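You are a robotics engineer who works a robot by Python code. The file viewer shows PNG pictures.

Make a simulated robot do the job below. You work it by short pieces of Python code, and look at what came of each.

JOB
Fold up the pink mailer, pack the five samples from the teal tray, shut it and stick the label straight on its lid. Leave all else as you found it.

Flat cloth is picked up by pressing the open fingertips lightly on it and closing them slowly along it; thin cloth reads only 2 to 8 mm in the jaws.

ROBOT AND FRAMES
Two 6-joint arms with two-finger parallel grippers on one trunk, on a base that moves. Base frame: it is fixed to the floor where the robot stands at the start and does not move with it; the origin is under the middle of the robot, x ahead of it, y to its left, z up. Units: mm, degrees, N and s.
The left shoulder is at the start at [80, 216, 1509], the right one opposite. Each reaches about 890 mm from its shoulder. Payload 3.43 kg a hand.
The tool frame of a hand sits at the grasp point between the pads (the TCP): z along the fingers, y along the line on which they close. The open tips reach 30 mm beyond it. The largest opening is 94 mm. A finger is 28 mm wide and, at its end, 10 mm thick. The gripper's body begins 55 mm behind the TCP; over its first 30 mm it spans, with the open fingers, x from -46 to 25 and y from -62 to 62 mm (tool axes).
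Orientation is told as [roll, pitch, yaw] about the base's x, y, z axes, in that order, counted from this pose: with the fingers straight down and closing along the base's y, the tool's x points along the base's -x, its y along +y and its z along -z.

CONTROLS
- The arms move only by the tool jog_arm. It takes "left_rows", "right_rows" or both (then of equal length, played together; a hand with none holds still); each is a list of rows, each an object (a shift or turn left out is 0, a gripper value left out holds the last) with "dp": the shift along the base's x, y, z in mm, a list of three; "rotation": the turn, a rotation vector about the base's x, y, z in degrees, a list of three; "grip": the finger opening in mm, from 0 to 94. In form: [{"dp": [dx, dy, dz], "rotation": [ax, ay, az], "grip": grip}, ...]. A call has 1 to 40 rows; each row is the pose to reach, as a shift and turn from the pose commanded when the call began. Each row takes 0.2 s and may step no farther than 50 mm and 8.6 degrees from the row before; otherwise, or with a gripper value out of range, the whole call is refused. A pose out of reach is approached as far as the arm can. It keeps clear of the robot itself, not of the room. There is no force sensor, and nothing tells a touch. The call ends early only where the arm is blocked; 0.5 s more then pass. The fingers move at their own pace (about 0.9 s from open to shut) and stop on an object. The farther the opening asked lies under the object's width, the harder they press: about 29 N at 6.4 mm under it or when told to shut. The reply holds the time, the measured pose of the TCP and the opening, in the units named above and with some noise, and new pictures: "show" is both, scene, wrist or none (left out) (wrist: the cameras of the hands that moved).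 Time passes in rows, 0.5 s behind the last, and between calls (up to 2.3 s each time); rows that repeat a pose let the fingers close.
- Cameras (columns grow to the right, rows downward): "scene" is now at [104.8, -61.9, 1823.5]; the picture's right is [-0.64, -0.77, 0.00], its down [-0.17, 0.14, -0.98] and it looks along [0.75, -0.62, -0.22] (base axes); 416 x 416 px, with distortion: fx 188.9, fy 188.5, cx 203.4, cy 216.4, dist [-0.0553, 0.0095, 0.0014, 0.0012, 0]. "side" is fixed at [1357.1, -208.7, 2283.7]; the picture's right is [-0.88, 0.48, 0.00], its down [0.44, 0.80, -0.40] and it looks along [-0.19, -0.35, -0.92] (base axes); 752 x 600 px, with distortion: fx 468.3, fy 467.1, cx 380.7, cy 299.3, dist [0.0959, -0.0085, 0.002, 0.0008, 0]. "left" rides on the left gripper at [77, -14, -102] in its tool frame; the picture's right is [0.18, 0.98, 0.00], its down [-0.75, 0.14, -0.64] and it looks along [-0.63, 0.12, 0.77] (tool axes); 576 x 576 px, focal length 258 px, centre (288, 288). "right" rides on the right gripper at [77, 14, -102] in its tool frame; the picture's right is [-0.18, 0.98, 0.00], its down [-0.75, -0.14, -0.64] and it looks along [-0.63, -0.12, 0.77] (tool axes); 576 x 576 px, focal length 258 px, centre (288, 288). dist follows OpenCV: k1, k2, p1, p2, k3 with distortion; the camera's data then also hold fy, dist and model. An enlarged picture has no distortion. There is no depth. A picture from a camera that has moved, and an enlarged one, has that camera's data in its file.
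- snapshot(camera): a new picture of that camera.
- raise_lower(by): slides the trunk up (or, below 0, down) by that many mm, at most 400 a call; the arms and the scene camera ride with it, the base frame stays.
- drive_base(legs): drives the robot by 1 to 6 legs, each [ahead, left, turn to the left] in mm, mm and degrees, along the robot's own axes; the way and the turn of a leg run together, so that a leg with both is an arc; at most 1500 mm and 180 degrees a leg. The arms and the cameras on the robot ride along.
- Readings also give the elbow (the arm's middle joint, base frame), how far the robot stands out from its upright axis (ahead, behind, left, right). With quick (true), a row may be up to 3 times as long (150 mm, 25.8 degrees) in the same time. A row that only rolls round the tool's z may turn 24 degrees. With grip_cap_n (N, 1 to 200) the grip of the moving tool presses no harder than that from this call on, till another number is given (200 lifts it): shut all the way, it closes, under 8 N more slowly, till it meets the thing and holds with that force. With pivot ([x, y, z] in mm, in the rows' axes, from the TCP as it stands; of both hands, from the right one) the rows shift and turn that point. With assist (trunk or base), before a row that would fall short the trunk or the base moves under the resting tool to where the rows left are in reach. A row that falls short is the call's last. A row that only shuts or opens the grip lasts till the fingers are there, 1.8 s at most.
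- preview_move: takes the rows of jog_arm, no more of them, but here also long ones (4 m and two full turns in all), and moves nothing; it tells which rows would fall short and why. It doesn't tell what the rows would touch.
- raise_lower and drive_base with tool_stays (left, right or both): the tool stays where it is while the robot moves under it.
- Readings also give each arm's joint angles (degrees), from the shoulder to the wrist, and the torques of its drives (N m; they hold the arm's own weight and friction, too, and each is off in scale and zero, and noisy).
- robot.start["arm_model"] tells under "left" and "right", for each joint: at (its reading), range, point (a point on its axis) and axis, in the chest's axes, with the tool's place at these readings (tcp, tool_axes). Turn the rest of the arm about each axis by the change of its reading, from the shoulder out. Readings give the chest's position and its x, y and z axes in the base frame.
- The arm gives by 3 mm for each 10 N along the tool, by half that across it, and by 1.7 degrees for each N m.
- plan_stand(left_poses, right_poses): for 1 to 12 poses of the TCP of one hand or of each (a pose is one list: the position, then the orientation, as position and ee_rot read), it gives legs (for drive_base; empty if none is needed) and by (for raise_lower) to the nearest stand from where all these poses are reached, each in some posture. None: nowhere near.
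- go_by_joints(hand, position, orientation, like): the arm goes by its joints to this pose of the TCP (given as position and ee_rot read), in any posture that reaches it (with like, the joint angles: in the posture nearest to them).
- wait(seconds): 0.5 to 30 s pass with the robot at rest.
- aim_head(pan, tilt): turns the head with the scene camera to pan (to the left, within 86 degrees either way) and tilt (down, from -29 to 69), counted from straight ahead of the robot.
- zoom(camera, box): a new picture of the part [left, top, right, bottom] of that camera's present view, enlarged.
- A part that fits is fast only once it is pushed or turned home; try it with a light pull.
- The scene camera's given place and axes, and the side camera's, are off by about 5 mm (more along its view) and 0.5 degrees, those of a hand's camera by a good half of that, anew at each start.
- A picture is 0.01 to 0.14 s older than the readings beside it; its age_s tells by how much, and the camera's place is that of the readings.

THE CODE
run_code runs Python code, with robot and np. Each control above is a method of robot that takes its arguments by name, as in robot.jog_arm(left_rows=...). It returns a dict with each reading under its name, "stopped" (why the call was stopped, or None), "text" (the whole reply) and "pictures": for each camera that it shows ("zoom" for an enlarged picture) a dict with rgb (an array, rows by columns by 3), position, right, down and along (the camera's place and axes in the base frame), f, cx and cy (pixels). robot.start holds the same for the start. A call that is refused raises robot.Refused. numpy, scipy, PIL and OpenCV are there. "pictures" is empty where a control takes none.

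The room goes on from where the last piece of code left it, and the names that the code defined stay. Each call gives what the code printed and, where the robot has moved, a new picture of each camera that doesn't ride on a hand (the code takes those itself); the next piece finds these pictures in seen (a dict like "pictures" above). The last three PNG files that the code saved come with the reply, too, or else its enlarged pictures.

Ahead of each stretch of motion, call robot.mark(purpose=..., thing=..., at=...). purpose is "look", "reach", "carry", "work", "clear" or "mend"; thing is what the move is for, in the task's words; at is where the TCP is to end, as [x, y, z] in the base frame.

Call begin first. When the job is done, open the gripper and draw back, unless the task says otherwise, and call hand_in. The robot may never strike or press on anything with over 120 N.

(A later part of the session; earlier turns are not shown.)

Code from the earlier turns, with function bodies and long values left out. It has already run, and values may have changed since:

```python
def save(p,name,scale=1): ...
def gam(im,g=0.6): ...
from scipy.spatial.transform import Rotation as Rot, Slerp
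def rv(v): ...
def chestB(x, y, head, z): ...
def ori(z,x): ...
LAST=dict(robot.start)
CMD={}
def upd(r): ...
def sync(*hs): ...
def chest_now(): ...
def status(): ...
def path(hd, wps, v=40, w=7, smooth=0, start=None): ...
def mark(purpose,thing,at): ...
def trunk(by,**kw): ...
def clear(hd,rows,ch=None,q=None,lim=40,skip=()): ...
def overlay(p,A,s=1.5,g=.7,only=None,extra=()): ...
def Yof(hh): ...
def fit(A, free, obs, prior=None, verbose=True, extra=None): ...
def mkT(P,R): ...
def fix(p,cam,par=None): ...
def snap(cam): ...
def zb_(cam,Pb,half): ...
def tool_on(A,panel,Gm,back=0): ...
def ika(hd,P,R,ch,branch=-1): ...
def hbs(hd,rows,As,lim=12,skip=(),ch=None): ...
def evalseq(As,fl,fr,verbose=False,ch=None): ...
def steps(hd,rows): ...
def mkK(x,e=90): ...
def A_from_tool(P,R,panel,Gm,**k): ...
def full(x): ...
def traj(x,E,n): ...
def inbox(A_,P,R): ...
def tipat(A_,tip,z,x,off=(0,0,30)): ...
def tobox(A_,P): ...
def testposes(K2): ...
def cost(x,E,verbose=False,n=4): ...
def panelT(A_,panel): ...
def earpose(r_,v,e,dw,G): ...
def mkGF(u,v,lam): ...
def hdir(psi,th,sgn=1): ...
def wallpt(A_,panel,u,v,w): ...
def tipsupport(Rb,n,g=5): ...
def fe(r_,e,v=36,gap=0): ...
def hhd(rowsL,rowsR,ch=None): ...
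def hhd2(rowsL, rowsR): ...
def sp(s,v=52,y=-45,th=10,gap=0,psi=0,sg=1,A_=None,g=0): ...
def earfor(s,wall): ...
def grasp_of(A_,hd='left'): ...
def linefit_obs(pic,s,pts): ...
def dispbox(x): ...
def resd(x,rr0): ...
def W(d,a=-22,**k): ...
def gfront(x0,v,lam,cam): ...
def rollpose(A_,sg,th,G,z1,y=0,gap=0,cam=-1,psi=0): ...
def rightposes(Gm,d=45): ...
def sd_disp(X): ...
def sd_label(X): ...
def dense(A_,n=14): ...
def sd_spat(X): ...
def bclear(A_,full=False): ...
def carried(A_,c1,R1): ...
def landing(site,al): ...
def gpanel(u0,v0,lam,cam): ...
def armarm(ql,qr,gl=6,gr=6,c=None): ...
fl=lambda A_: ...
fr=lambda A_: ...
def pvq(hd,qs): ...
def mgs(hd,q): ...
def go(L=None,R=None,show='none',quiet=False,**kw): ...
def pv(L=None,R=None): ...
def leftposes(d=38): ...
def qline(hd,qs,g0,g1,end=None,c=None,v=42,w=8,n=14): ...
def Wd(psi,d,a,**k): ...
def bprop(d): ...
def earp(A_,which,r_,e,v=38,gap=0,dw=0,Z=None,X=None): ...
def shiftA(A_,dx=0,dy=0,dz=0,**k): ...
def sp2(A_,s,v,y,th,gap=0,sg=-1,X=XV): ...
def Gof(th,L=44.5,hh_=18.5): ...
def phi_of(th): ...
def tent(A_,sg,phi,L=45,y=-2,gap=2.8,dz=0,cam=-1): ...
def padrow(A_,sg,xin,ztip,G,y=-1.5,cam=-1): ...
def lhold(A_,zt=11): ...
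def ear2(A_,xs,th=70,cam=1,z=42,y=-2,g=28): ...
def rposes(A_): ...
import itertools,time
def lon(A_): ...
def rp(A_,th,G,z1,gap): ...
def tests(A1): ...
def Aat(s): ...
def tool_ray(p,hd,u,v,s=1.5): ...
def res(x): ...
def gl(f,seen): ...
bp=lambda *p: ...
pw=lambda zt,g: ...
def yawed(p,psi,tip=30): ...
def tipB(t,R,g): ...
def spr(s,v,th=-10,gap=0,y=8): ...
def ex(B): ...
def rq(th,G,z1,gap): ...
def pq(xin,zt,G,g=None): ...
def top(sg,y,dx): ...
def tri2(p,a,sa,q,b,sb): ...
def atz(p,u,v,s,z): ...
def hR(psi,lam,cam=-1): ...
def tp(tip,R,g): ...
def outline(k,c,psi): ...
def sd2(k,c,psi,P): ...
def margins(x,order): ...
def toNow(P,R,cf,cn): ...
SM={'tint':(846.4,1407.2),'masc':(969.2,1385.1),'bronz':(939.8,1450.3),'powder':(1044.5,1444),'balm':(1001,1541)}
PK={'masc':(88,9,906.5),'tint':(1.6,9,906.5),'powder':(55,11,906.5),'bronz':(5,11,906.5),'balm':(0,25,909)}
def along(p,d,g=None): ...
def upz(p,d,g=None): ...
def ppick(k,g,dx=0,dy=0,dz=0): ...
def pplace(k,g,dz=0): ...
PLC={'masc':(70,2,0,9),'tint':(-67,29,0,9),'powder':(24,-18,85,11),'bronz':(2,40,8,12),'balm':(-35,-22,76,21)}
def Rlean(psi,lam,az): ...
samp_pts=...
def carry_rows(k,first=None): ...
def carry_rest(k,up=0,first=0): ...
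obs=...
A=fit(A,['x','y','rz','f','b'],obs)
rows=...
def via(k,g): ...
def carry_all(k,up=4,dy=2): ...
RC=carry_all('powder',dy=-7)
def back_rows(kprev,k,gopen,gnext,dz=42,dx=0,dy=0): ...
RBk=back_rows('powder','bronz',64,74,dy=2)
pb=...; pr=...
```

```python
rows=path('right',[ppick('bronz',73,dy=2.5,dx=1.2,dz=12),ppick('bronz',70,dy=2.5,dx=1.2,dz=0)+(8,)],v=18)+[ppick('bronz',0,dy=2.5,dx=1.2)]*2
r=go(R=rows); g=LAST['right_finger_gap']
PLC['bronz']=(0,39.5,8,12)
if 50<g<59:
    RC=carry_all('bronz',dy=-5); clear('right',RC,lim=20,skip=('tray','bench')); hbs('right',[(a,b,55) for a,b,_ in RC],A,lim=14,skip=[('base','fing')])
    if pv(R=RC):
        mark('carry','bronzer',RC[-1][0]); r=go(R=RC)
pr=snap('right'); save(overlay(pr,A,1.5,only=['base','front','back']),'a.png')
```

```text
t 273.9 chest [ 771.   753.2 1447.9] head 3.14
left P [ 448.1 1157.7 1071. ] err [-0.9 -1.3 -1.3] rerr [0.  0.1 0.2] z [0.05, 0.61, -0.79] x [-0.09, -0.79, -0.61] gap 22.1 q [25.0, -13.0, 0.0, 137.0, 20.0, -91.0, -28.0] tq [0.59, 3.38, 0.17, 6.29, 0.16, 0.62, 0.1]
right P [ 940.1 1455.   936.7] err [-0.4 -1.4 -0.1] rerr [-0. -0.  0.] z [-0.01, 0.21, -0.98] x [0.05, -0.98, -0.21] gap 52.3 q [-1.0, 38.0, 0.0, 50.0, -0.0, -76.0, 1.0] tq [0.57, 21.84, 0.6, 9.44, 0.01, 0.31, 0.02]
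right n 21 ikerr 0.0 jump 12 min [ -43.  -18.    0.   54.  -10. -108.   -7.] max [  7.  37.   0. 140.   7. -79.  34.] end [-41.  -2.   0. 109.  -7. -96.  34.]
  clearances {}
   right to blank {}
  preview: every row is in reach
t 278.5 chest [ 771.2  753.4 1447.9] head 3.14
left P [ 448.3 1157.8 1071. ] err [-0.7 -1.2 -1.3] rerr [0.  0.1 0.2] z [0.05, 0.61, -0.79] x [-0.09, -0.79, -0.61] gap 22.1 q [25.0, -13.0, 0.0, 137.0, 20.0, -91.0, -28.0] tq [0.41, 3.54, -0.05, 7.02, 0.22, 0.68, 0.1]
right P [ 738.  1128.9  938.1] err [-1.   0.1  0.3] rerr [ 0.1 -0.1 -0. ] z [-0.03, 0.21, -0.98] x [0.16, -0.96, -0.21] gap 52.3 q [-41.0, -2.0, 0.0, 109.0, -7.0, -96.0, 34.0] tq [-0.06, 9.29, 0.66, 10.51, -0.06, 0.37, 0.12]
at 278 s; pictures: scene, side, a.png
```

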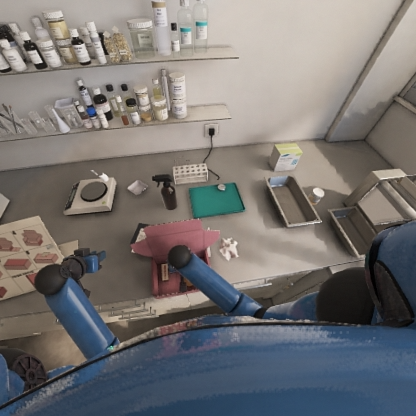

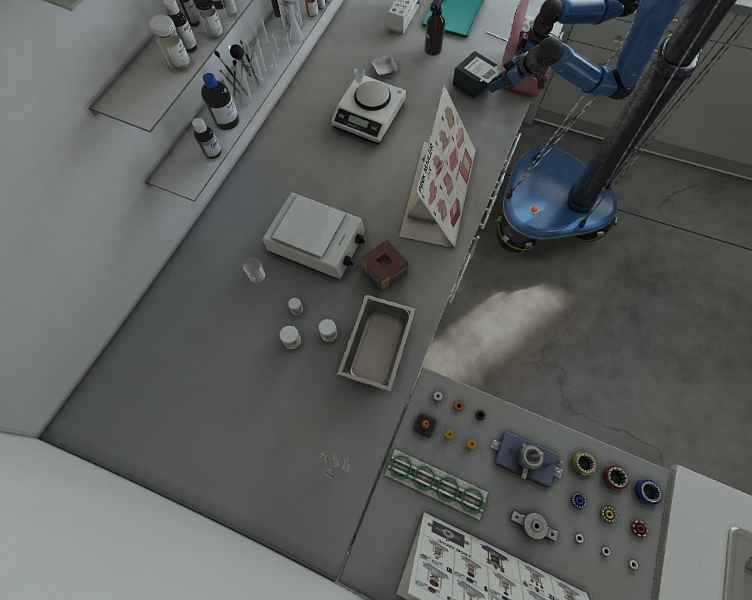

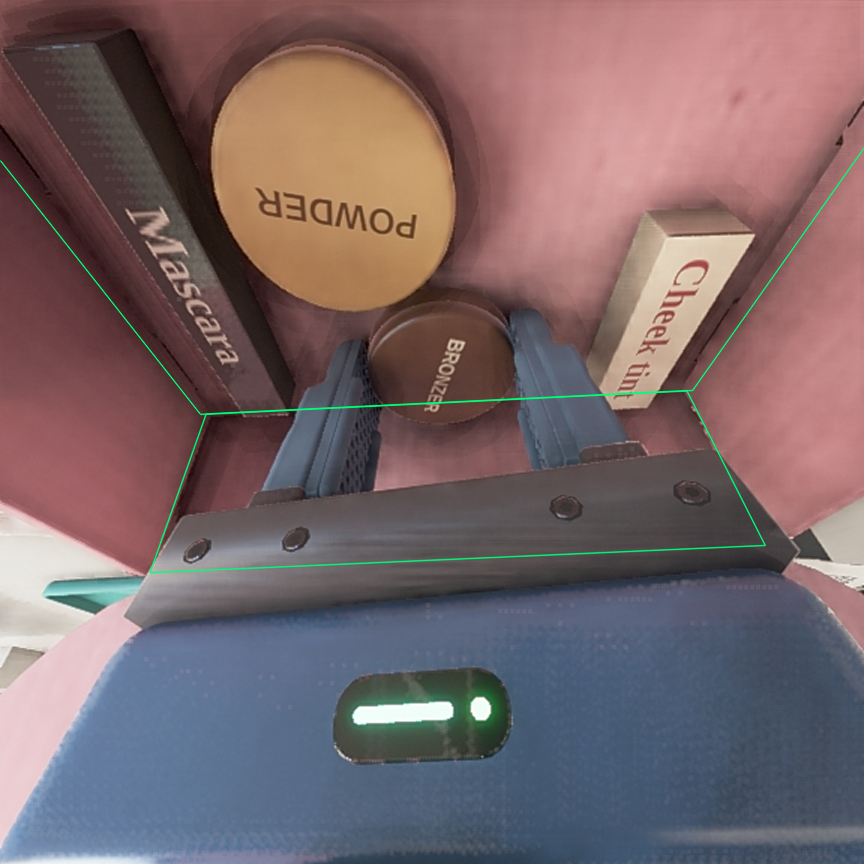

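```python
for lam in (24,26,28,30):
    PK['balm']=(-1,lam,910.2); p=ppick('balm',0,dy=2.5); q=ika('right',p[0],p[1],chest_now()); print(lam,None if q is None else q.round())
PK['balm']=(-1,28,910.2); PLC['balm']=(-36,-23,76,22)
RBk=back_rows('bronz','balm',60,60,dy=-14,dz=36)
clear('right',RBk,lim=20,skip=('bench',)); hbs('right',RBk,A,lim=15,skip=[('base','fing')])
if pv(R=RBk+[ppick('balm',60,dy=2.5)]):
    mark('clear','bronzer',RBk[5][0]); r=go(R=RBk[:6],quiet=True)
    mark('reach','lip balm',ppick('balm',0)[0]); r=go(R=RBk[6:]); pr=snap('right'); save(overlay(pr,None,1.5,extra=[samp_pts(k) for k in('balm',)]),'a.png')
    pb=zb_('scene',inbox(A,[0,0,40],np.eye(3))[0],150); save(overlay(pb,A,2.4,only=['base','front','lid']),'b.png')
```

```text
24 None
26 None
28 None
30 [  5.  49.   0.  25.   0. -44.  -1.]
right n 20 ikerr 0.0 jump 16 min [ -44.  -18.    0.   47.   -9. -107.  -28.] max [  7.  41.   0. 140.   7. -60.  35.] end [  5.  41.   0.  47.   0. -60.  -1.]
  clearances {}
   right to blank {('back', 'fing'): (14.7, 1), ('lid', 'body'): (14.1, 1)}
  preview: every row is in reach
t 284.0 chest [ 770.3  754.1 1447.8] head 3.14
left P [ 449.6 1158.9 1072.8] err [ 0.6 -0.1  0.5] rerr [0.  0.2 0.1] z [0.05, 0.61, -0.79] x [-0.09, -0.79, -0.61] gap 22.1 q [25.0, -13.0, 0.0, 137.0, 20.0, -91.0, -28.0] tq [0.27, 4.2, 0.22, 6.88, 0.21, 0.63, 0.02]
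right P [1000.2 1522.2  973.9] err [ 0.9 -1.2  1.2] rerr [-0.   0.   0.3] z [0.01, 0.47, -0.88] x [-0.01, -0.88, -0.47] gap 60.0 q [5.0, 41.0, 0.0, 48.0, 0.0, -61.0, -1.0] tq [-0.01, 23.18, 0.49, 10.87, 0.02, 0.83, 0.06]
at 284 s; pictures: scene, side, a.png, b.png
```

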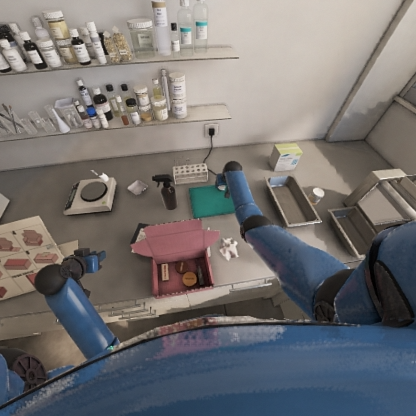

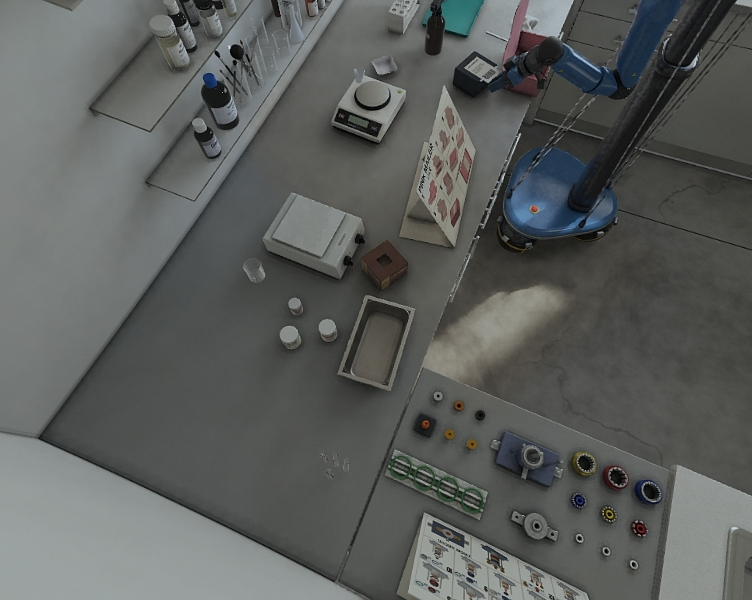

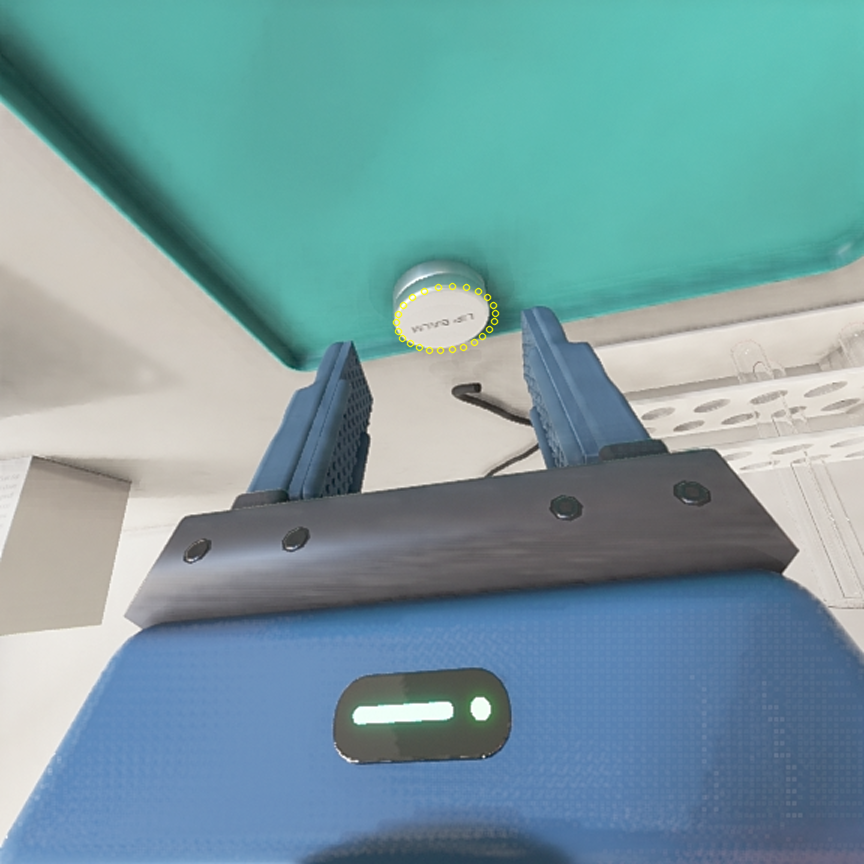

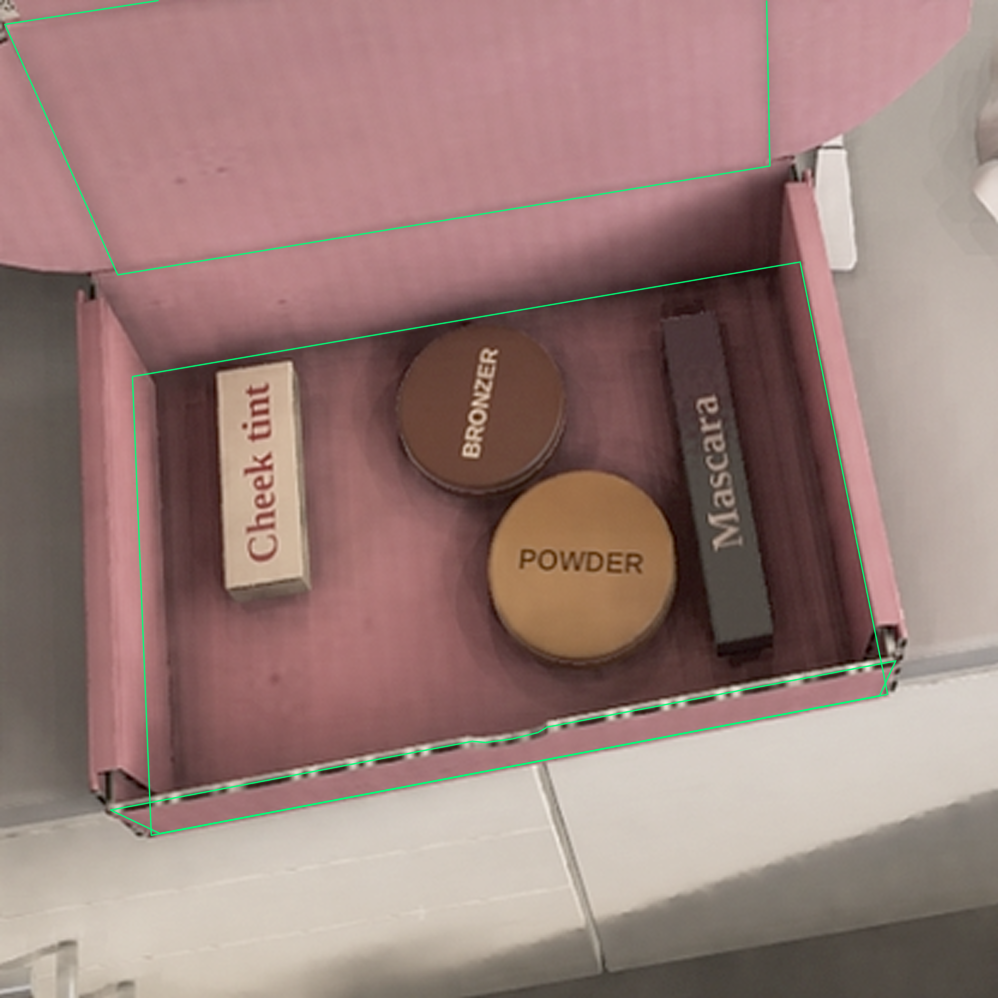

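```python
SM['balm']=(1000.8,1550.5); PK['balm']=(-1,29.5,910.4); PLC['balm']=(-37.5,-24,76,24)
rows=path('right',[ppick('balm',58,dy=-3,dz=10),ppick('balm',56,dy=1,dz=0)+(8,)],v=16)+[ppick('balm',0,dy=1)]*2
if pv(R=rows):
    r=go(R=rows); g=LAST['right_finger_gap']; pr=snap('right'); save(gam(pr,.8),'b.png',1.5)
    if 38<g<46:
        PK['balm']=(-1,29.5,912.3)
        RC=carry_all('balm',dy=-8,up=6); clear('right',RC,lim=20,skip=('tray','bench')); hbs('right',[(a,b,43) for a,b,_ in RC],A,lim=14,skip=[('base','fing')])
        if pv(R=RC):
            mark('carry','lip balm',RC[-1][0]); r=go(R=RC)
    pr=snap('right'); save(overlay(pr,A,1.5,only=['base','front','back']),'a.png')
```

```text
preview: every row is in reach
t 286.5 chest [ 770.1  754.4 1447.8] head 3.14
left P [ 449.5 1159.1 1072.7] err [0.5 0.1 0.4] rerr [0.  0.2 0.1] z [0.05, 0.61, -0.79] x [-0.09, -0.79, -0.61] gap 22.1 q [25.0, -13.0, 0.0, 137.0, 20.0, -91.0, -28.0] tq [0.76, 3.64, -0.03, 7.16, 0.17, 0.62, 0.04]
right P [ 999.4 1536.5  936.8] err [-1.2 -0.2  0.3] rerr [ 0.2 -0.3 -0.1] z [0.01, 0.5, -0.87] x [-0.02, -0.87, -0.5] gap 39.6 q [5.0, 47.0, 0.0, 28.0, 0.0, -46.0, -0.0] tq [0.35, 23.85, 0.47, 9.79, 0.06, 0.67, 0.05]
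right n 23 ikerr 0.0 jump 12 min [ -39.  -18.    0.   38.    0. -107.  -51.] max [  7.  43.   0. 141.  14. -52.  -1.] end [-39. -12.   0. 117.  14. -84. -34.]
  clearances {}
   right to blank {('front', 'fing'): (6.0, 22), ('front', 'cam'): (14.0, 22), ('efr', 'cam'): (13.0, 22), ('sr', 'cam'): (10.9, 22), ('pr', 'cam'): (8.1, 22), ('ir', 'cam'): (8.1, 22)}
  preview: every row is in reach
t 291.5 chest [ 772.   754.5 1447.8] head 3.14
left P [ 449.4 1159.5 1072.6] err [0.4 0.5 0.3] rerr [0.  0.2 0.1] z [0.05, 0.61, -0.79] x [-0.09, -0.79, -0.61] gap 22.1 q [25.0, -13.0, 0.0, 137.0, 20.0, -91.0, -28.0] tq [0.68, 2.9, 0.15, 6.79, 0.29, 0.67, 0.06]
right P [ 712.9 1066.5  940.4] err [-1.1 -1.3 -0.3] rerr [-0.   0.2 -0.1] z [-0.4, 0.09, -0.91] x [0.89, -0.2, -0.41] gap 39.6 q [-40.0, -12.0, 0.0, 116.0, 14.0, -84.0, -34.0] tq [0.17, 5.8, 0.58, 10.75, 0.29, 0.58, 0.08]
at 292 s; pictures: scene, side, b.png, a.png
```

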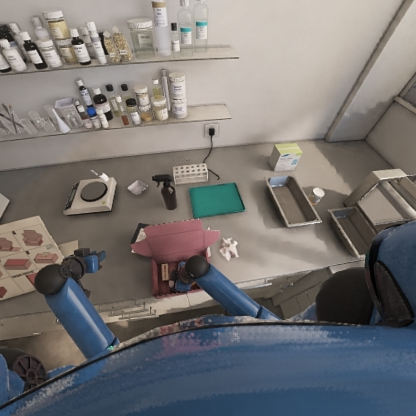

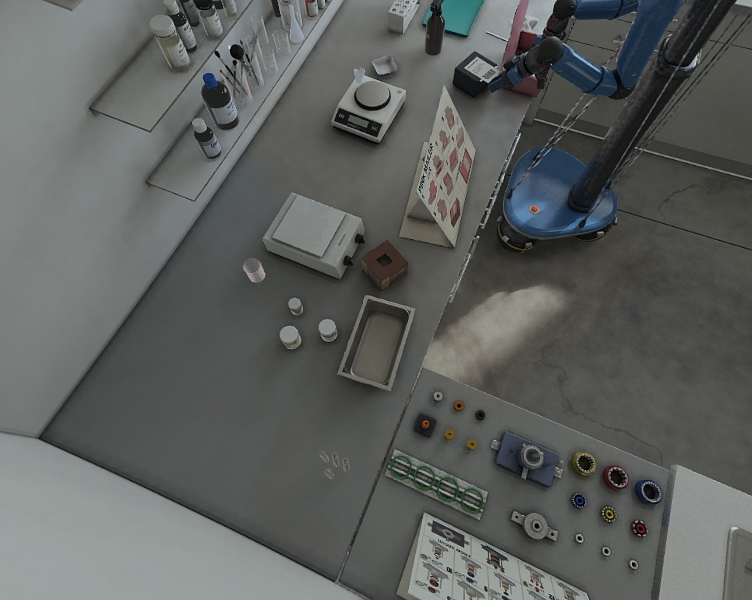

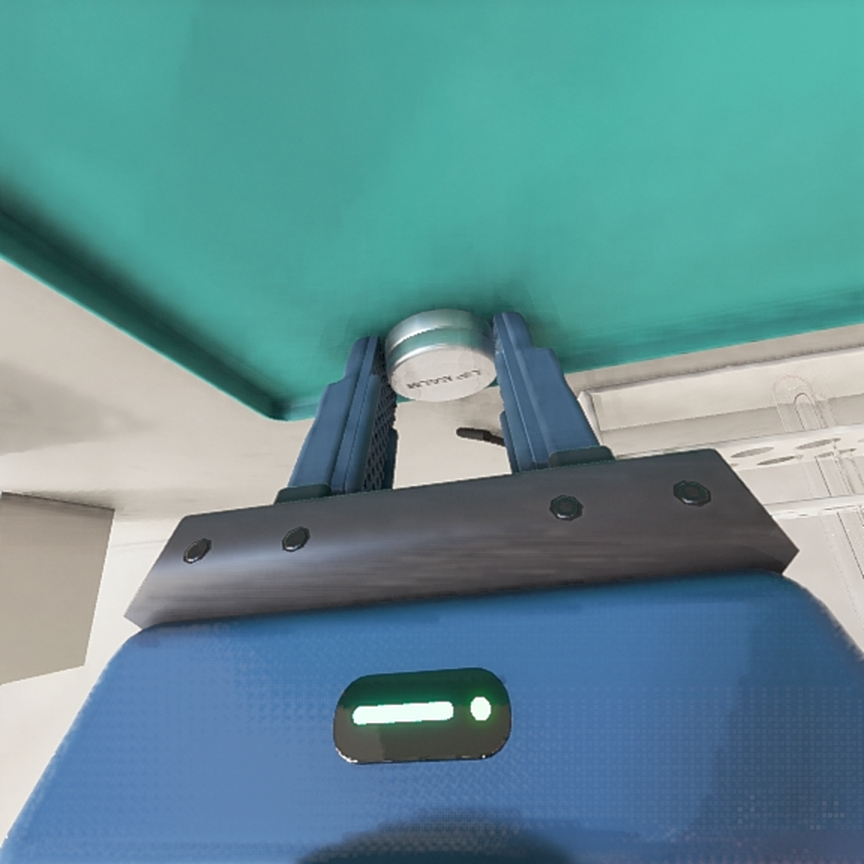

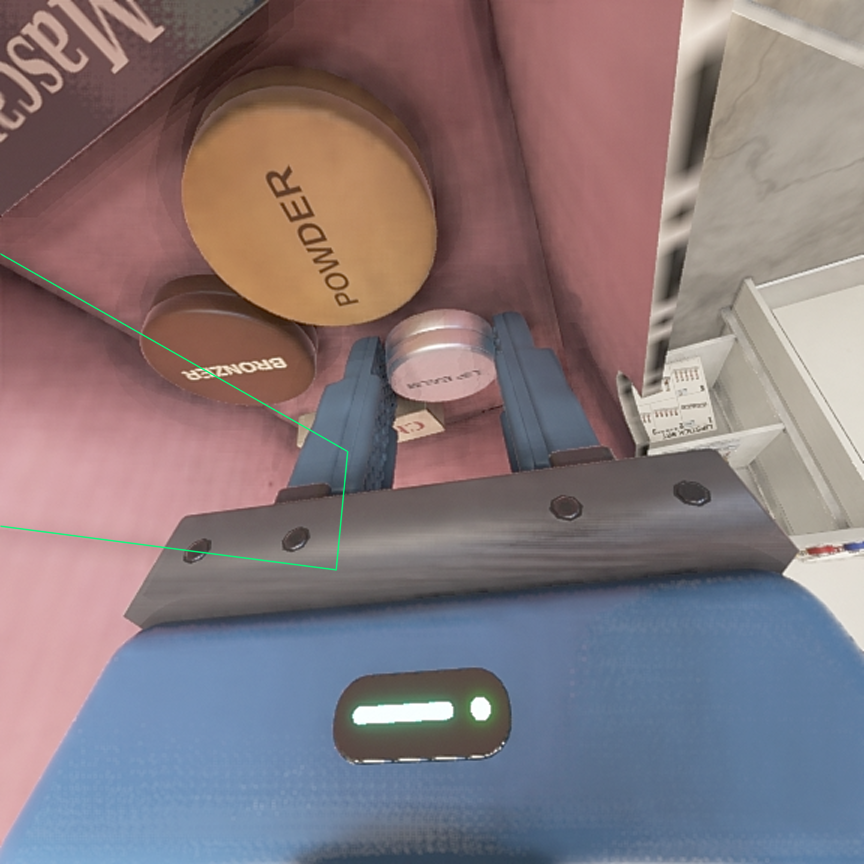

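```python
def gd(s,at=84,bt=33,lam=20):
    l=np.radians(lam); ah=np.array([-s,0,0.]); vh=np.array([0,1,0.]); z=-(np.cos(l)*ah+np.sin(l)*vh); x=-np.sin(l)*ah+np.cos(l)*vh
    return mkT(ah*at+vh*bt-z*30,ori(z,x))
def gt(s,xt=83,v=39,yaw=0):
    y=np.radians(yaw); z=np.array([-s*np.cos(y),np.sin(y),0]); return mkT(np.array([s*xt,v,0])-z*30,ori(z,[0,-1,0]))
def Al(al,d=0,t=0,**k): return dict(A,lid=180-A['b']-al,dr=d,dl=d,t=t,**k)
def dust(hd,A_,**k): s=1 if hd=='right' else -1; return tool_on(A_,'dr' if s>0 else 'dl',gd(s,**k))
def tuck(hd,A_,**k): s=1 if hd=='right' else -1; return tool_on(A_,'tuck',gt(s,**k))
LBc=np.array([578.2,1190.5,975.]); LBa=rv([0,0,-19.5])@[0,1,0]
def labR(ax,pitch,cam): p=np.radians(pitch); z=ax*np.cos(p)+[0,0,-np.sin(p)]; return ori(z,np.cross(ax,[0,0,1])*cam)
keys=[(92,0),(88,50),(80,100),(60,100),(40,100)]
def evalst(c,tk):
    o={}
    for hd in('left','right'):
        o[hd]=[mgs(hd,ika(hd,*dust(hd,Al(a,d)),c)) for a,d in keys]+[mgs(hd,ika(hd,*(lambda p:(p[0]-p[1][:,2]*60,p[1]))(dust(hd,Al(a,d))),c)) for a,d in(keys[0],keys[-1])]
    o['tuck']=[mgs(tk,ika(tk,*tuck(tk,Al(a,95,t)),c)) for a,t in((40,0),(40,50),(38,99),(22,99))]
    return o
res=[]
for X,Y,z in itertools.product((700,740,780),(460,500,540,580,620),(1380,1440,1500)):
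    c=chestB(X,Y,1,z); o=evalst(c,'right'); res.append((round(min(min(v) for v in o.values()),1),X,Y,z))
res.sort(reverse=True); print(res[:12])
c=chestB(*res[0][1:3],1,res[0][3])
for tk in('right','left'): print({k:np.round(v).tolist() for k,v in evalst(c,tk).items()})
for hd in('left','right'):
    for a,d in keys: print(hd,ika(hd,*dust(hd,Al(a,d)),c).round())
    for a,t in((40,0),(40,50),(38,99),(22,99)): q=ika(hd,*tuck(hd,Al(a,95,t)),c); print(' tuck',None if q is None else q.round())
```

```text
[(3.4, 780, 460, 1440), (1.0, 740, 540, 1500), (0.3, 780, 540, 1500), (-0.0, 700, 540, 1500), (-0.4, 740, 500, 1440), (-1.0, 780, 500, 1440), (-1.2, 700, 500, 1440), (-1.9, 700, 460, 1380), (-2.9, 740, 460, 1380), (-3.5, 780, 460, 1380), (-3.9, 740, 580, 1500), (-4.5, 740, 460, 1440)]
{'left': [15.0, 16.0, 24.0, 49.0, 35.0, 8.0, 40.0], 'right': [13.0, 18.0, 25.0, 48.0, 40.0, 10.0, 46.0], 'tuck': [16.0, 8.0, 17.0, 3.0]}
{'left': [15.0, 16.0, 24.0, 49.0, 35.0, 8.0, 40.0], 'right': [13.0, 18.0, 25.0, 48.0, 40.0, 10.0, 46.0], 'tuck': [10.0, 9.0, 11.0, -99.0]}
left [  3.  57.   0.  40.  20. -99. -89.]
left [ -1.  34.   0.  83.  12. -99. -35.]
left [-12.  25.   0.  95. -10. -91.  20.]
left [-15.   9.   0. 105. -17. -66.  27.]
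left [-18.  -2.   0. 100. -37. -35.  48.]
 tuck [  15.   27.    0.   62.   90. -105. -142.]
 tuck [  15.   26.    0.   57.   88. -105.  163.]
 tuck [  15.   33.    0.   39.   86. -104.  101.]
 tuck None
right [ -3.  58.   0.  38.  20. -97. -85.]
right [ -7.  35.   0.  81.  11. -97. -30.]
right [-19.  28.   0.  90. -12. -90.  26.]
right [-23.  12.   0. 101. -22. -67.  33.]
right [-26.   1.   0.  96. -46. -40.  58.]
 tuck [   8.   25.    0.   64.   90.  -99. -141.]
 tuck [  8.  24.   0.  59.  89. -99. 164.]
 tuck [  8.  31.   0.  43.  88. -98. 103.]
 tuck [  8.  35.   0.  28.  86. -98.  76.]
at 292 s; pictures: none, as the robot has not moved
```

```python
def evalst(c,tk,lam=20):
    o={}
    for hd in('left','right'):
        o[hd]=[mgs(hd,ika(hd,*dust(hd,Al(a,d),lam=lam),c)) for a,d in keys]+[mgs(hd,ika(hd,*(lambda p:(p[0]-p[1][:,2]*50,p[1]))(dust(hd,Al(a,d),lam=lam)),c)) for a,d in(keys[0],keys[-1])]
    o['tuck']=[mgs(tk,ika(tk,*tuck(tk,Al(a,95,t)),c,1)) for a,t in((40,0),(40,50),(38,99),(22,99))]+[mgs(tk,ika(tk,*tuck(tk,Al(a,95,t),xt=115),c,1)) for a,t in((40,0),(22,99))]
    return o
for lam in(20,30):
  for st in [(780,500,1,1480),(780,540,1,1500),(820,520,1,1500),(800,560,8,1500),(820,560,10,1500),(780,540,10,1500),(860,540,10,1500),(800,500,-5,1480)]:
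    c=chestB(*st); print(lam,st,{k:np.round(v).astype(int).tolist() for k,v in evalst(c,'right',lam).items()})
c=chestB(800,530,3,1500)
for a,t in((40,0),(40,50),(38,99),(22,99)): print(ika('right',*tuck('right',Al(a,95,t)),c,1).round())
print(ika('right',*dust('right',Al(40,100)),c).round())
for z in(1500,1400,1300):
  c=chestB(800,530,3,z)
  for hd in('left','right'):
    for cam in(1,-1):
        a=tp(LBc+LBa*18,labR(LBa,5,cam),0); b=tp([739,1062,990],labR(np.array([0,1.,0]),10,cam),0)
        print(z,hd,cam,[(lambda q:None if q is None else (round(mgs(hd,q)),q.round().astype(int).tolist()))(ika(hd,p[0],p[1],c)) for p in(a,b)])
```

```text
20 (780, 500, 1, 1480) {'left': [12, 18, 27, 54, 31, 5, 36], 'right': [14, 20, 27, 52, 38, 7, 44], 'tuck': [16, 16, 16, 4, 12, -3]}
20 (780, 540, 1, 1500) {'left': [9, 18, 28, 56, 31, 2, 36], 'right': [11, 19, 27, 53, 39, 4, 46], 'tuck': [15, 15, 16, 14, 11, 10]}
20 (820, 520, 1, 1500) {'left': [11, 18, 29, 57, 24, 4, 27], 'right': [16, 22, 29, 52, 43, 8, 43], 'tuck': [20, 20, 21, 5, 16, 2]}
20 (800, 560, 8, 1500) {'left': [9, 18, 28, 57, 28, 2, 33], 'right': [6, 17, 25, 50, 45, -1, 47], 'tuck': [15, 15, 16, 16, 10, 12]}
20 (820, 560, 10, 1500) {'left': [10, 18, 29, 57, 25, 3, 29], 'right': [6, 17, 24, 49, 49, -1, 43], 'tuck': [17, 17, 18, 18, 13, 14]}
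20 (780, 540, 10, 1500) {'left': [14, 21, 30, 57, 30, 7, 35], 'right': [6, 17, 26, 53, 40, -1, 46], 'tuck': [12, 12, 13, 13, 8, 9]}
20 (860, 540, 10, 1500) {'left': [14, 19, 30, 55, 20, 7, 23], 'right': [10, 19, 25, 47, 51, 3, 38], 'tuck': [24, 24, 24, 24, 19, 19]}
20 (800, 500, -5, 1480) {'left': [8, 15, 26, 54, 28, 1, 32], 'right': [15, 23, 29, 52, 39, 13, 45], 'tuck': [19, 19, 10, -99, 16, -99]}
30 (780, 500, 1, 1480) {'left': [14, 26, 38, 49, 27, 7, 32], 'right': [16, 28, 37, 53, 36, 9, 41], 'tuck': [16, 16, 16, 4, 12, -3]}
30 (780, 540, 1, 1500) {'left': [10, 26, 39, 47, 30, 4, 36], 'right': [13, 28, 38, 52, 39, 6, 44], 'tuck': [15, 15, 16, 14, 11, 10]}
30 (820, 520, 1, 1500) {'left': [12, 26, 41, 43, 20, 6, 25], 'right': [18, 31, 38, 54, 43, 11, 35], 'tuck': [20, 20, 21, 5, 16, 2]}
30 (800, 560, 8, 1500) {'left': [11, 26, 40, 45, 27, 4, 32], 'right': [8, 27, 35, 56, 46, 1, 37], 'tuck': [15, 15, 16, 16, 10, 12]}
30 (820, 560, 10, 1500) {'left': [12, 26, 41, 44, 22, 5, 27], 'right': [9, 27, 34, 57, 50, 2, 32], 'tuck': [17, 17, 18, 18, 13, 14]}
30 (780, 540, 10, 1500) {'left': [16, 29, 41, 46, 29, 9, 34], 'right': [8, 26, 37, 52, 41, 2, 47], 'tuck': [12, 12, 13, 13, 8, 9]}
30 (860, 540, 10, 1500) {'left': [16, 26, 42, 41, 13, 9, 16], 'right': [13, 29, 34, 55, 52, 6, 29], 'tuck': [24, 24, 24, 24, 19, 19]}
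30 (800, 500, -5, 1480) {'left': [9, 23, 37, 47, 23, 3, 28], 'right': [13, 31, 39, 53, 37, 15, 38], 'tuck': [19, 19, 10, -99, 16, -99]}
[  9.  12.   0.  72. -91.  98.  34.]
[ 10.  12.   0.  66. -92.  98. -22.]
[  9.  18.   0.  52. -93.  97. -81.]
[   9.   21.    0.   39.  -94.   97. -107.]
[-33.  -7.   0.  94. -62. -41.  79.]
1500 left 1 [(28, [8, 13, 0, 53, 118, -35, -35]), (0, [-37, -9, 0, 86, -91, -34, -172])]
1500 left -1 [(27, [8, 13, 0, 53, 118, -35, 145]), (34, [-37, -9, 0, 86, -91, -34, 8])]
1500 right 1 [None, (23, [-49, 1, 0, 76, -88, -51, 9])]
1500 right -1 [None, (1, [-49, 1, 0, 76, -88, -51, -171])]
1400 left 1 [(30, [8, 7, 0, 81, 84, -30, 4]), (15, [-37, -12, 0, 107, -66, -37, 157])]
1400 left -1 [(-4, [8, 7, 0, 81, 84, -30, -176]), (37, [-37, -12, 0, 107, -66, -37, -23])]
1400 right 1 [None, (23, [-49, -2, 0, 98, -73, -54, -14])]
1400 right -1 [None, (6, [-49, -2, 0, 98, -73, -54, 166])]
1300 left 1 [(37, [8, 7, 0, 99, 58, -37, 35]), (38, [-37, -10, 0, 123, -49, -48, 134])]
1300 left -1 [(27, [8, 7, 0, 99, 58, -37, -145]), (47, [-37, -10, 0, 123, -49, -48, -46])]
1300 right 1 [None, (23, [-49, 0, 0, 113, -63, -61, -34])]
1300 right -1 [None, (23, [-49, 0, 0, 113, -63, -61, 146])]
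at 292 s; pictures: none, as the robot has not moved
```

```python
p=pplace('balm',49); V=via('balm',49)
endR=tp([930,1135,1030],hR(70,24),24)
RX=[(*CMD['right'],49)]*2+path('right',[along(p,34)+(20,),V[3]+(30,),endR],v=42,w=8,smooth=.4,start=(*CMD['right'],49))
clear('right',RX,lim=20,skip=('bench',)); hbs('right',RX,A,lim=15,skip=[('base','fing')])
if pv(R=RX):
    mark('clear','lip balm',RX[-1][0]); r=go(R=RX,grip_cap_n=200)
    pb=zb_('scene',inbox(A,[0,0,40],np.eye(3))[0],150); save(overlay(pb,A,2.4,only=['base','front','lid']),'b.png')
    t4=zb_('scene',[955,1475,915],160); save(gam(t4,.8),'a.png',1.5)
```

```text
right n 11 ikerr 12.5 jump 10 min [ -39.  -14.    0.  116.   12. -115.  -64.] max [ 11. -10.   0. 137.  26. -84. -31.] end [  11.  -10.    0.  135.   26. -115.  -64.]
  clearances {}
   right to blank {('front', 'body'): (15.0, 1), ('front', 'fing'): (3.1, 0), ('front', 'cam'): (14.0, 1), ('efr', 'cam'): (13.0, 1), ('sr', 'cam'): (10.9, 0), ('pr', 'cam'): (8.1, 0), ('ir', 'cam'): (8.1, 0)}
  preview: right hand would fall short: row 11 (row 11: joint 5 at its end (1 is at the shoulder); short by 29.0 mm and 1.0 degrees; the last pose is in reach with the trunk moved by 50.0 mm; with assist the robot looks for a place from which the rows are in reach)
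at 292 s; pictures: scene, side
```

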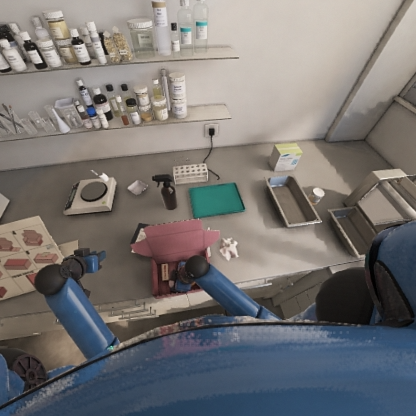

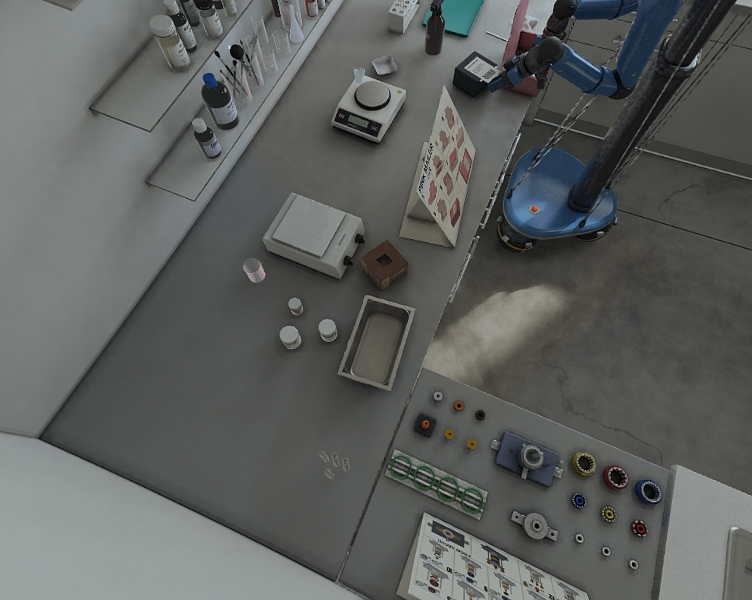

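```python
p=pplace('balm',47); V=via('balm',47); endR=tp([905,1118,1002],hR(60,25),26)
RX=[(*CMD['right'],47)]*2+path('right',[along(p,34)+(20,),V[3]+(30,),endR],v=42,w=8,smooth=.4,start=(*CMD['right'],47))
clear('right',RX,lim=20,skip=('bench',)); hbs('right',RX,A,lim=15,skip=[('base','fing')])
if pv(R=RX):
    mark('clear','lip balm',RX[-1][0]); r=go(R=RX,grip_cap_n=200)
    pb=zb_('scene',inbox(A,[0,0,40],np.eye(3))[0],150); save(overlay(pb,A,2.4,only=['base','front','lid']),'b.png')
    t4=zb_('scene',[955,1475,915],160); save(gam(t4,.8),'a.png',1.5)
```

```text
right n 10 ikerr 0.0 jump 11 min [ -39.  -18.    0.  116.   11. -106.  -53.] max [  5. -12.   0. 137.  23. -84. -31.] end [   5.  -17.    0.  137.   23. -106.  -53.]
  clearances {}
   right to blank {('front', 'body'): (15.0, 1), ('front', 'fing'): (4.1, 0), ('front', 'cam'): (14.0, 1), ('efr', 'cam'): (13.0, 1), ('sr', 'cam'): (10.9, 0), ('pr', 'cam'): (8.1, 0), ('ir', 'cam'): (8.1, 0)}
  preview: every row is in reach
t 294.9 chest [ 772.   754.3 1447.8] head 3.14
left P [ 449.5 1159.3 1072.7] err [0.5 0.3 0.4] rerr [0.  0.2 0.1] z [0.05, 0.61, -0.79] x [-0.09, -0.79, -0.61] gap 22.1 q [25.0, -13.0, 0.0, 137.0, 20.0, -91.0, -28.0] tq [0.2, 3.08, 0.12, 6.74, 0.22, 0.7, 0.13]
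right P [ 916.3 1110.3 1027.2] err [ 0.3 -1.4 -2. ] rerr [ 0.1  0.  -0. ] z [-0.37, 0.21, -0.91] x [0.78, -0.45, -0.42] gap 26.1 q [6.0, -17.0, 0.0, 137.0, 23.0, -106.0, -54.0] tq [-0.08, 4.07, 0.65, 9.34, 0.37, 0.47, 0.05]
at 295 s; pictures: scene, side, b.png, a.png
```

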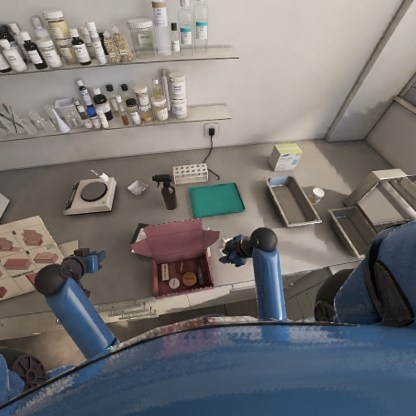

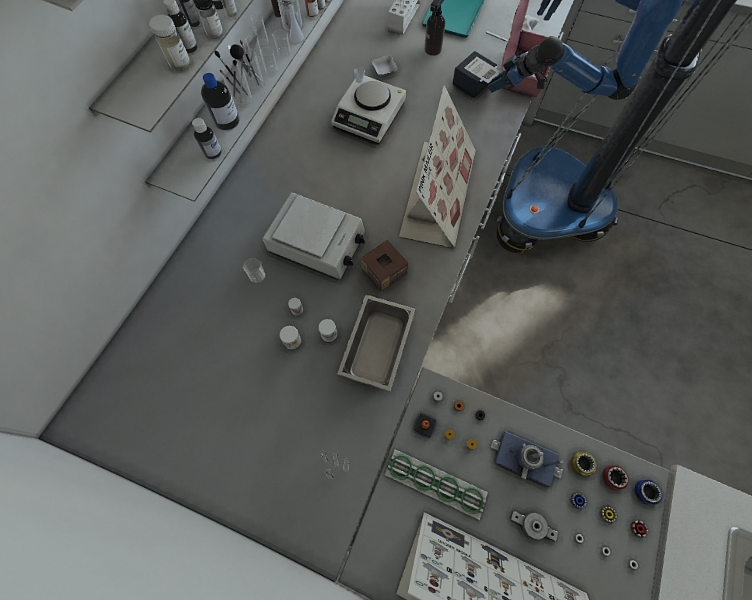

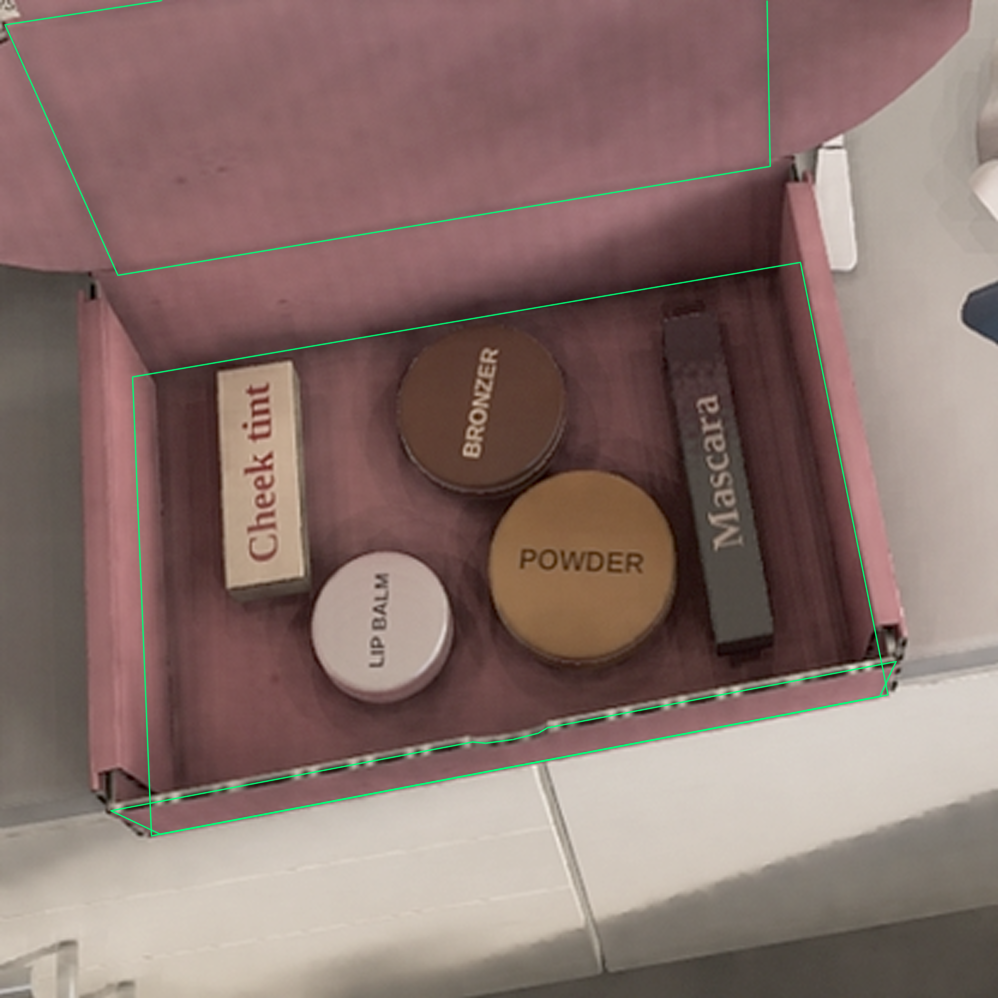

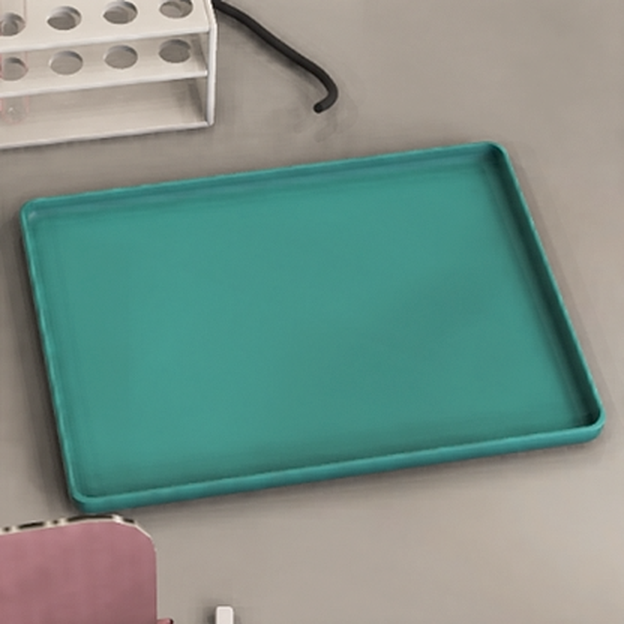

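```python
mark('reach','dust flaps of the pink mailer',[890,1185,1110])
r=trunk(54); r=upd(robot.drive_base(legs=[[-219,0,0]])); print(r['stopped'])
upd(robot.aim_head(pan=4,tilt=50)); sync(); status()
pc=zb_('scene',[70,1130,1040],230); save(gam(pc,.8),'a.png',2.4)
pb=zb_('scene',inbox(A,[0,40,130],np.eye(3))[0],200); save(overlay(pb,A,2.4,only=['base','front','lid','tuck','dr','dl']),'b.png')
```

```text
None
t 299.5 chest [ 783.8  537.  1502.3] head 3.14
left P [ 461.1  941.5 1127. ] err [0. 0. 0.] rerr [0. 0. 0.] z [0.05, 0.61, -0.79] x [-0.09, -0.79, -0.61] gap 22.1 q [25.0, -13.0, 0.0, 137.0, 20.0, -91.0, -28.0] tq [0.48, 3.64, 0.2, 6.7, 0.17, 0.57, 0.02]
right P [ 927.8  894.5 1082.5] err [0. 0. 0.] rerr [0. 0. 0.] z [-0.37, 0.21, -0.91] x [0.79, -0.45, -0.42] gap 26.1 q [6.0, -17.0, 0.0, 137.0, 23.0, -106.0, -54.0] tq [0.56, 3.76, 0.54, 9.43, 0.41, 0.38, 0.03]
at 300 s; pictures: scene, side, a.png, b.png
```

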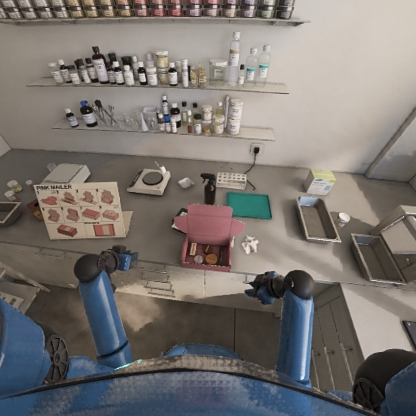

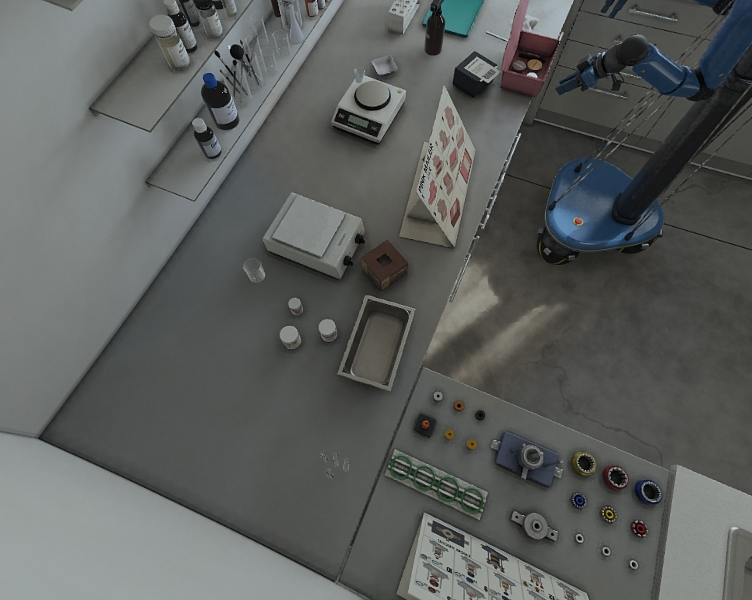

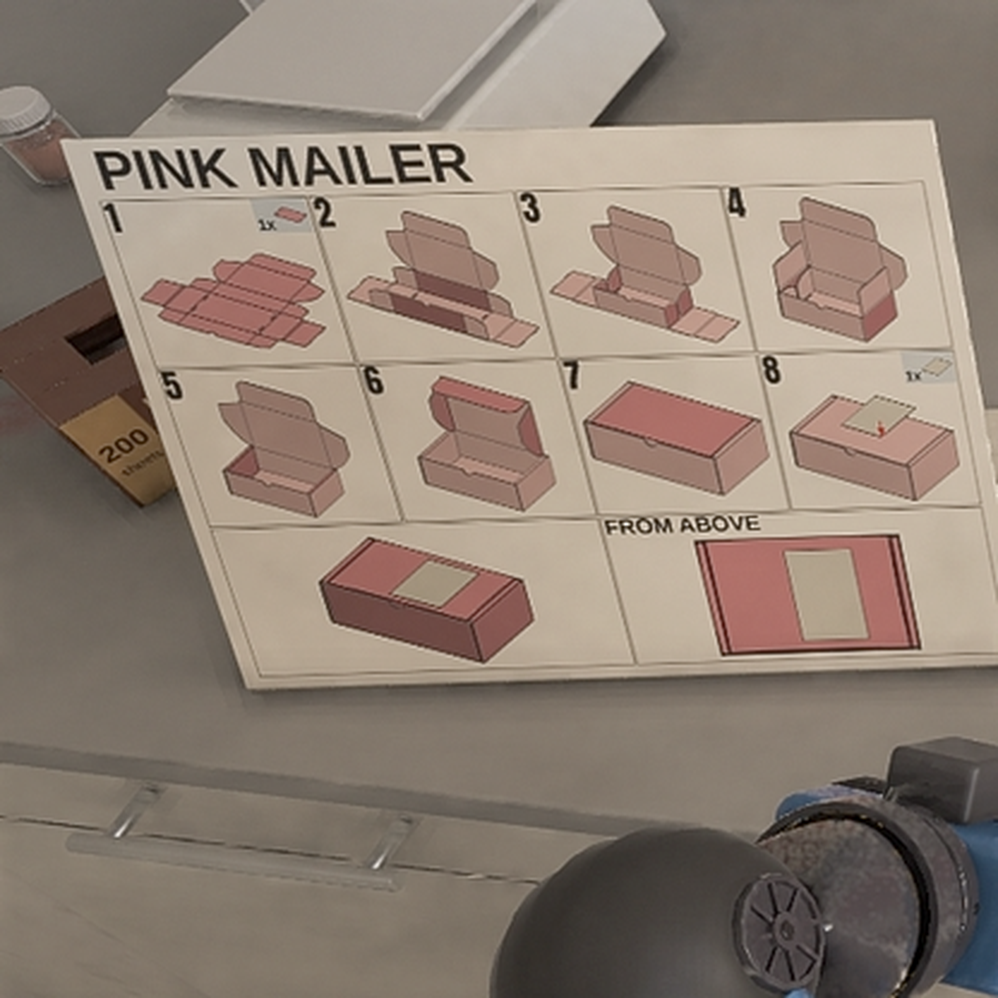

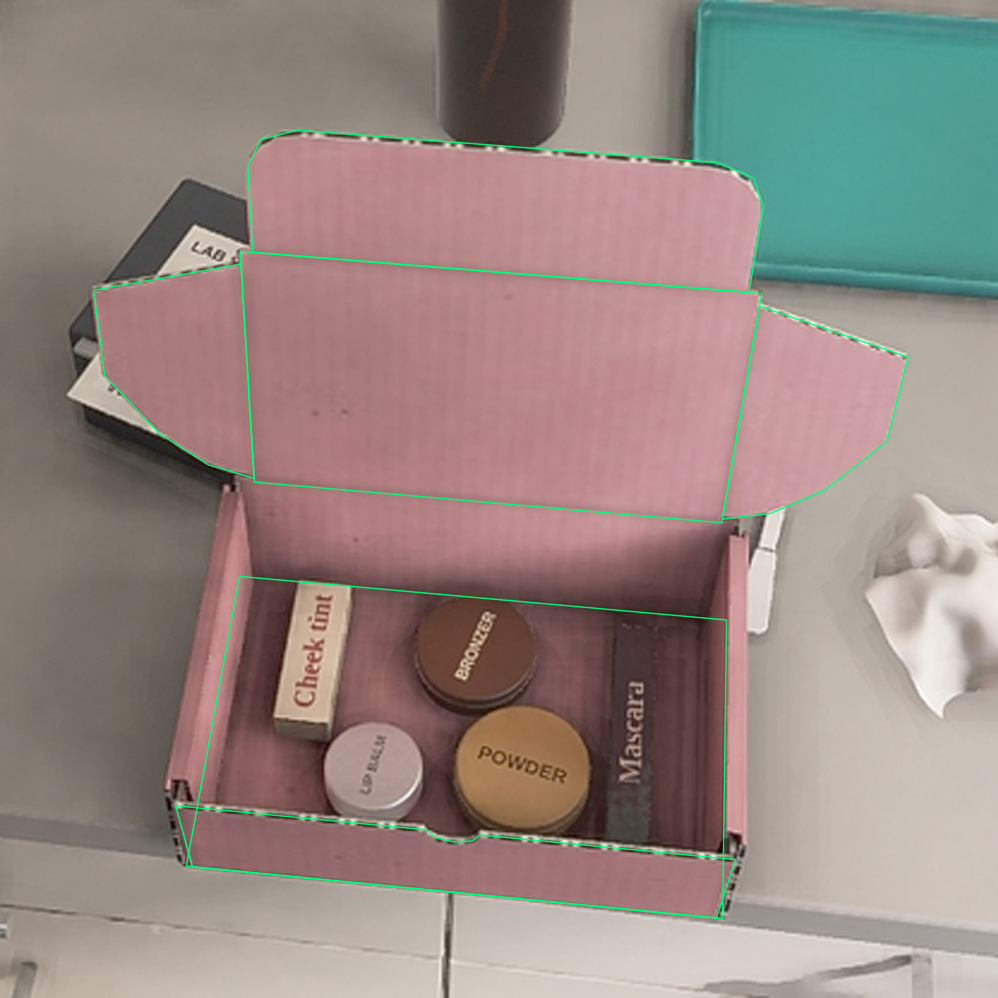

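```python
pc2=fix(robot.zoom(camera='scene',box=[88,216,120,248])['pictures']['zoom'],'scene'); save(gam(pc2,.8),'a.png',2.4)
al0=180-A['b']-A['lid']; print(al0); cc=chest_now()
for lam in(25,32):
  for hd in('left','right'):
    print(lam,hd,[(lambda q:(round(mgs(hd,q)),q.round().astype(int).tolist()))(ika(hd,*dust(hd,Al(al0),lam=lam,at=at,bt=bt),cc)) for at,bt in((84,33),(92,92))])
```

```text
95.9
25 left [(11, [3, 43, 0, 54, 25, -104, -89]), (9, [8, 46, 0, 51, 24, -106, -94])]
25 right [(11, [1, 40, 0, 60, 26, -104, -82]), (8, [7, 41, 0, 60, 26, -107, -87])]
32 left [(13, [5, 44, 0, 50, 32, -102, -91]), (11, [11, 47, 0, 47, 31, -104, -96])]
32 right [(13, [3, 40, 0, 58, 33, -102, -84]), (9, [9, 41, 0, 57, 32, -106, -89])]
at 300 s; pictures: a.png
```

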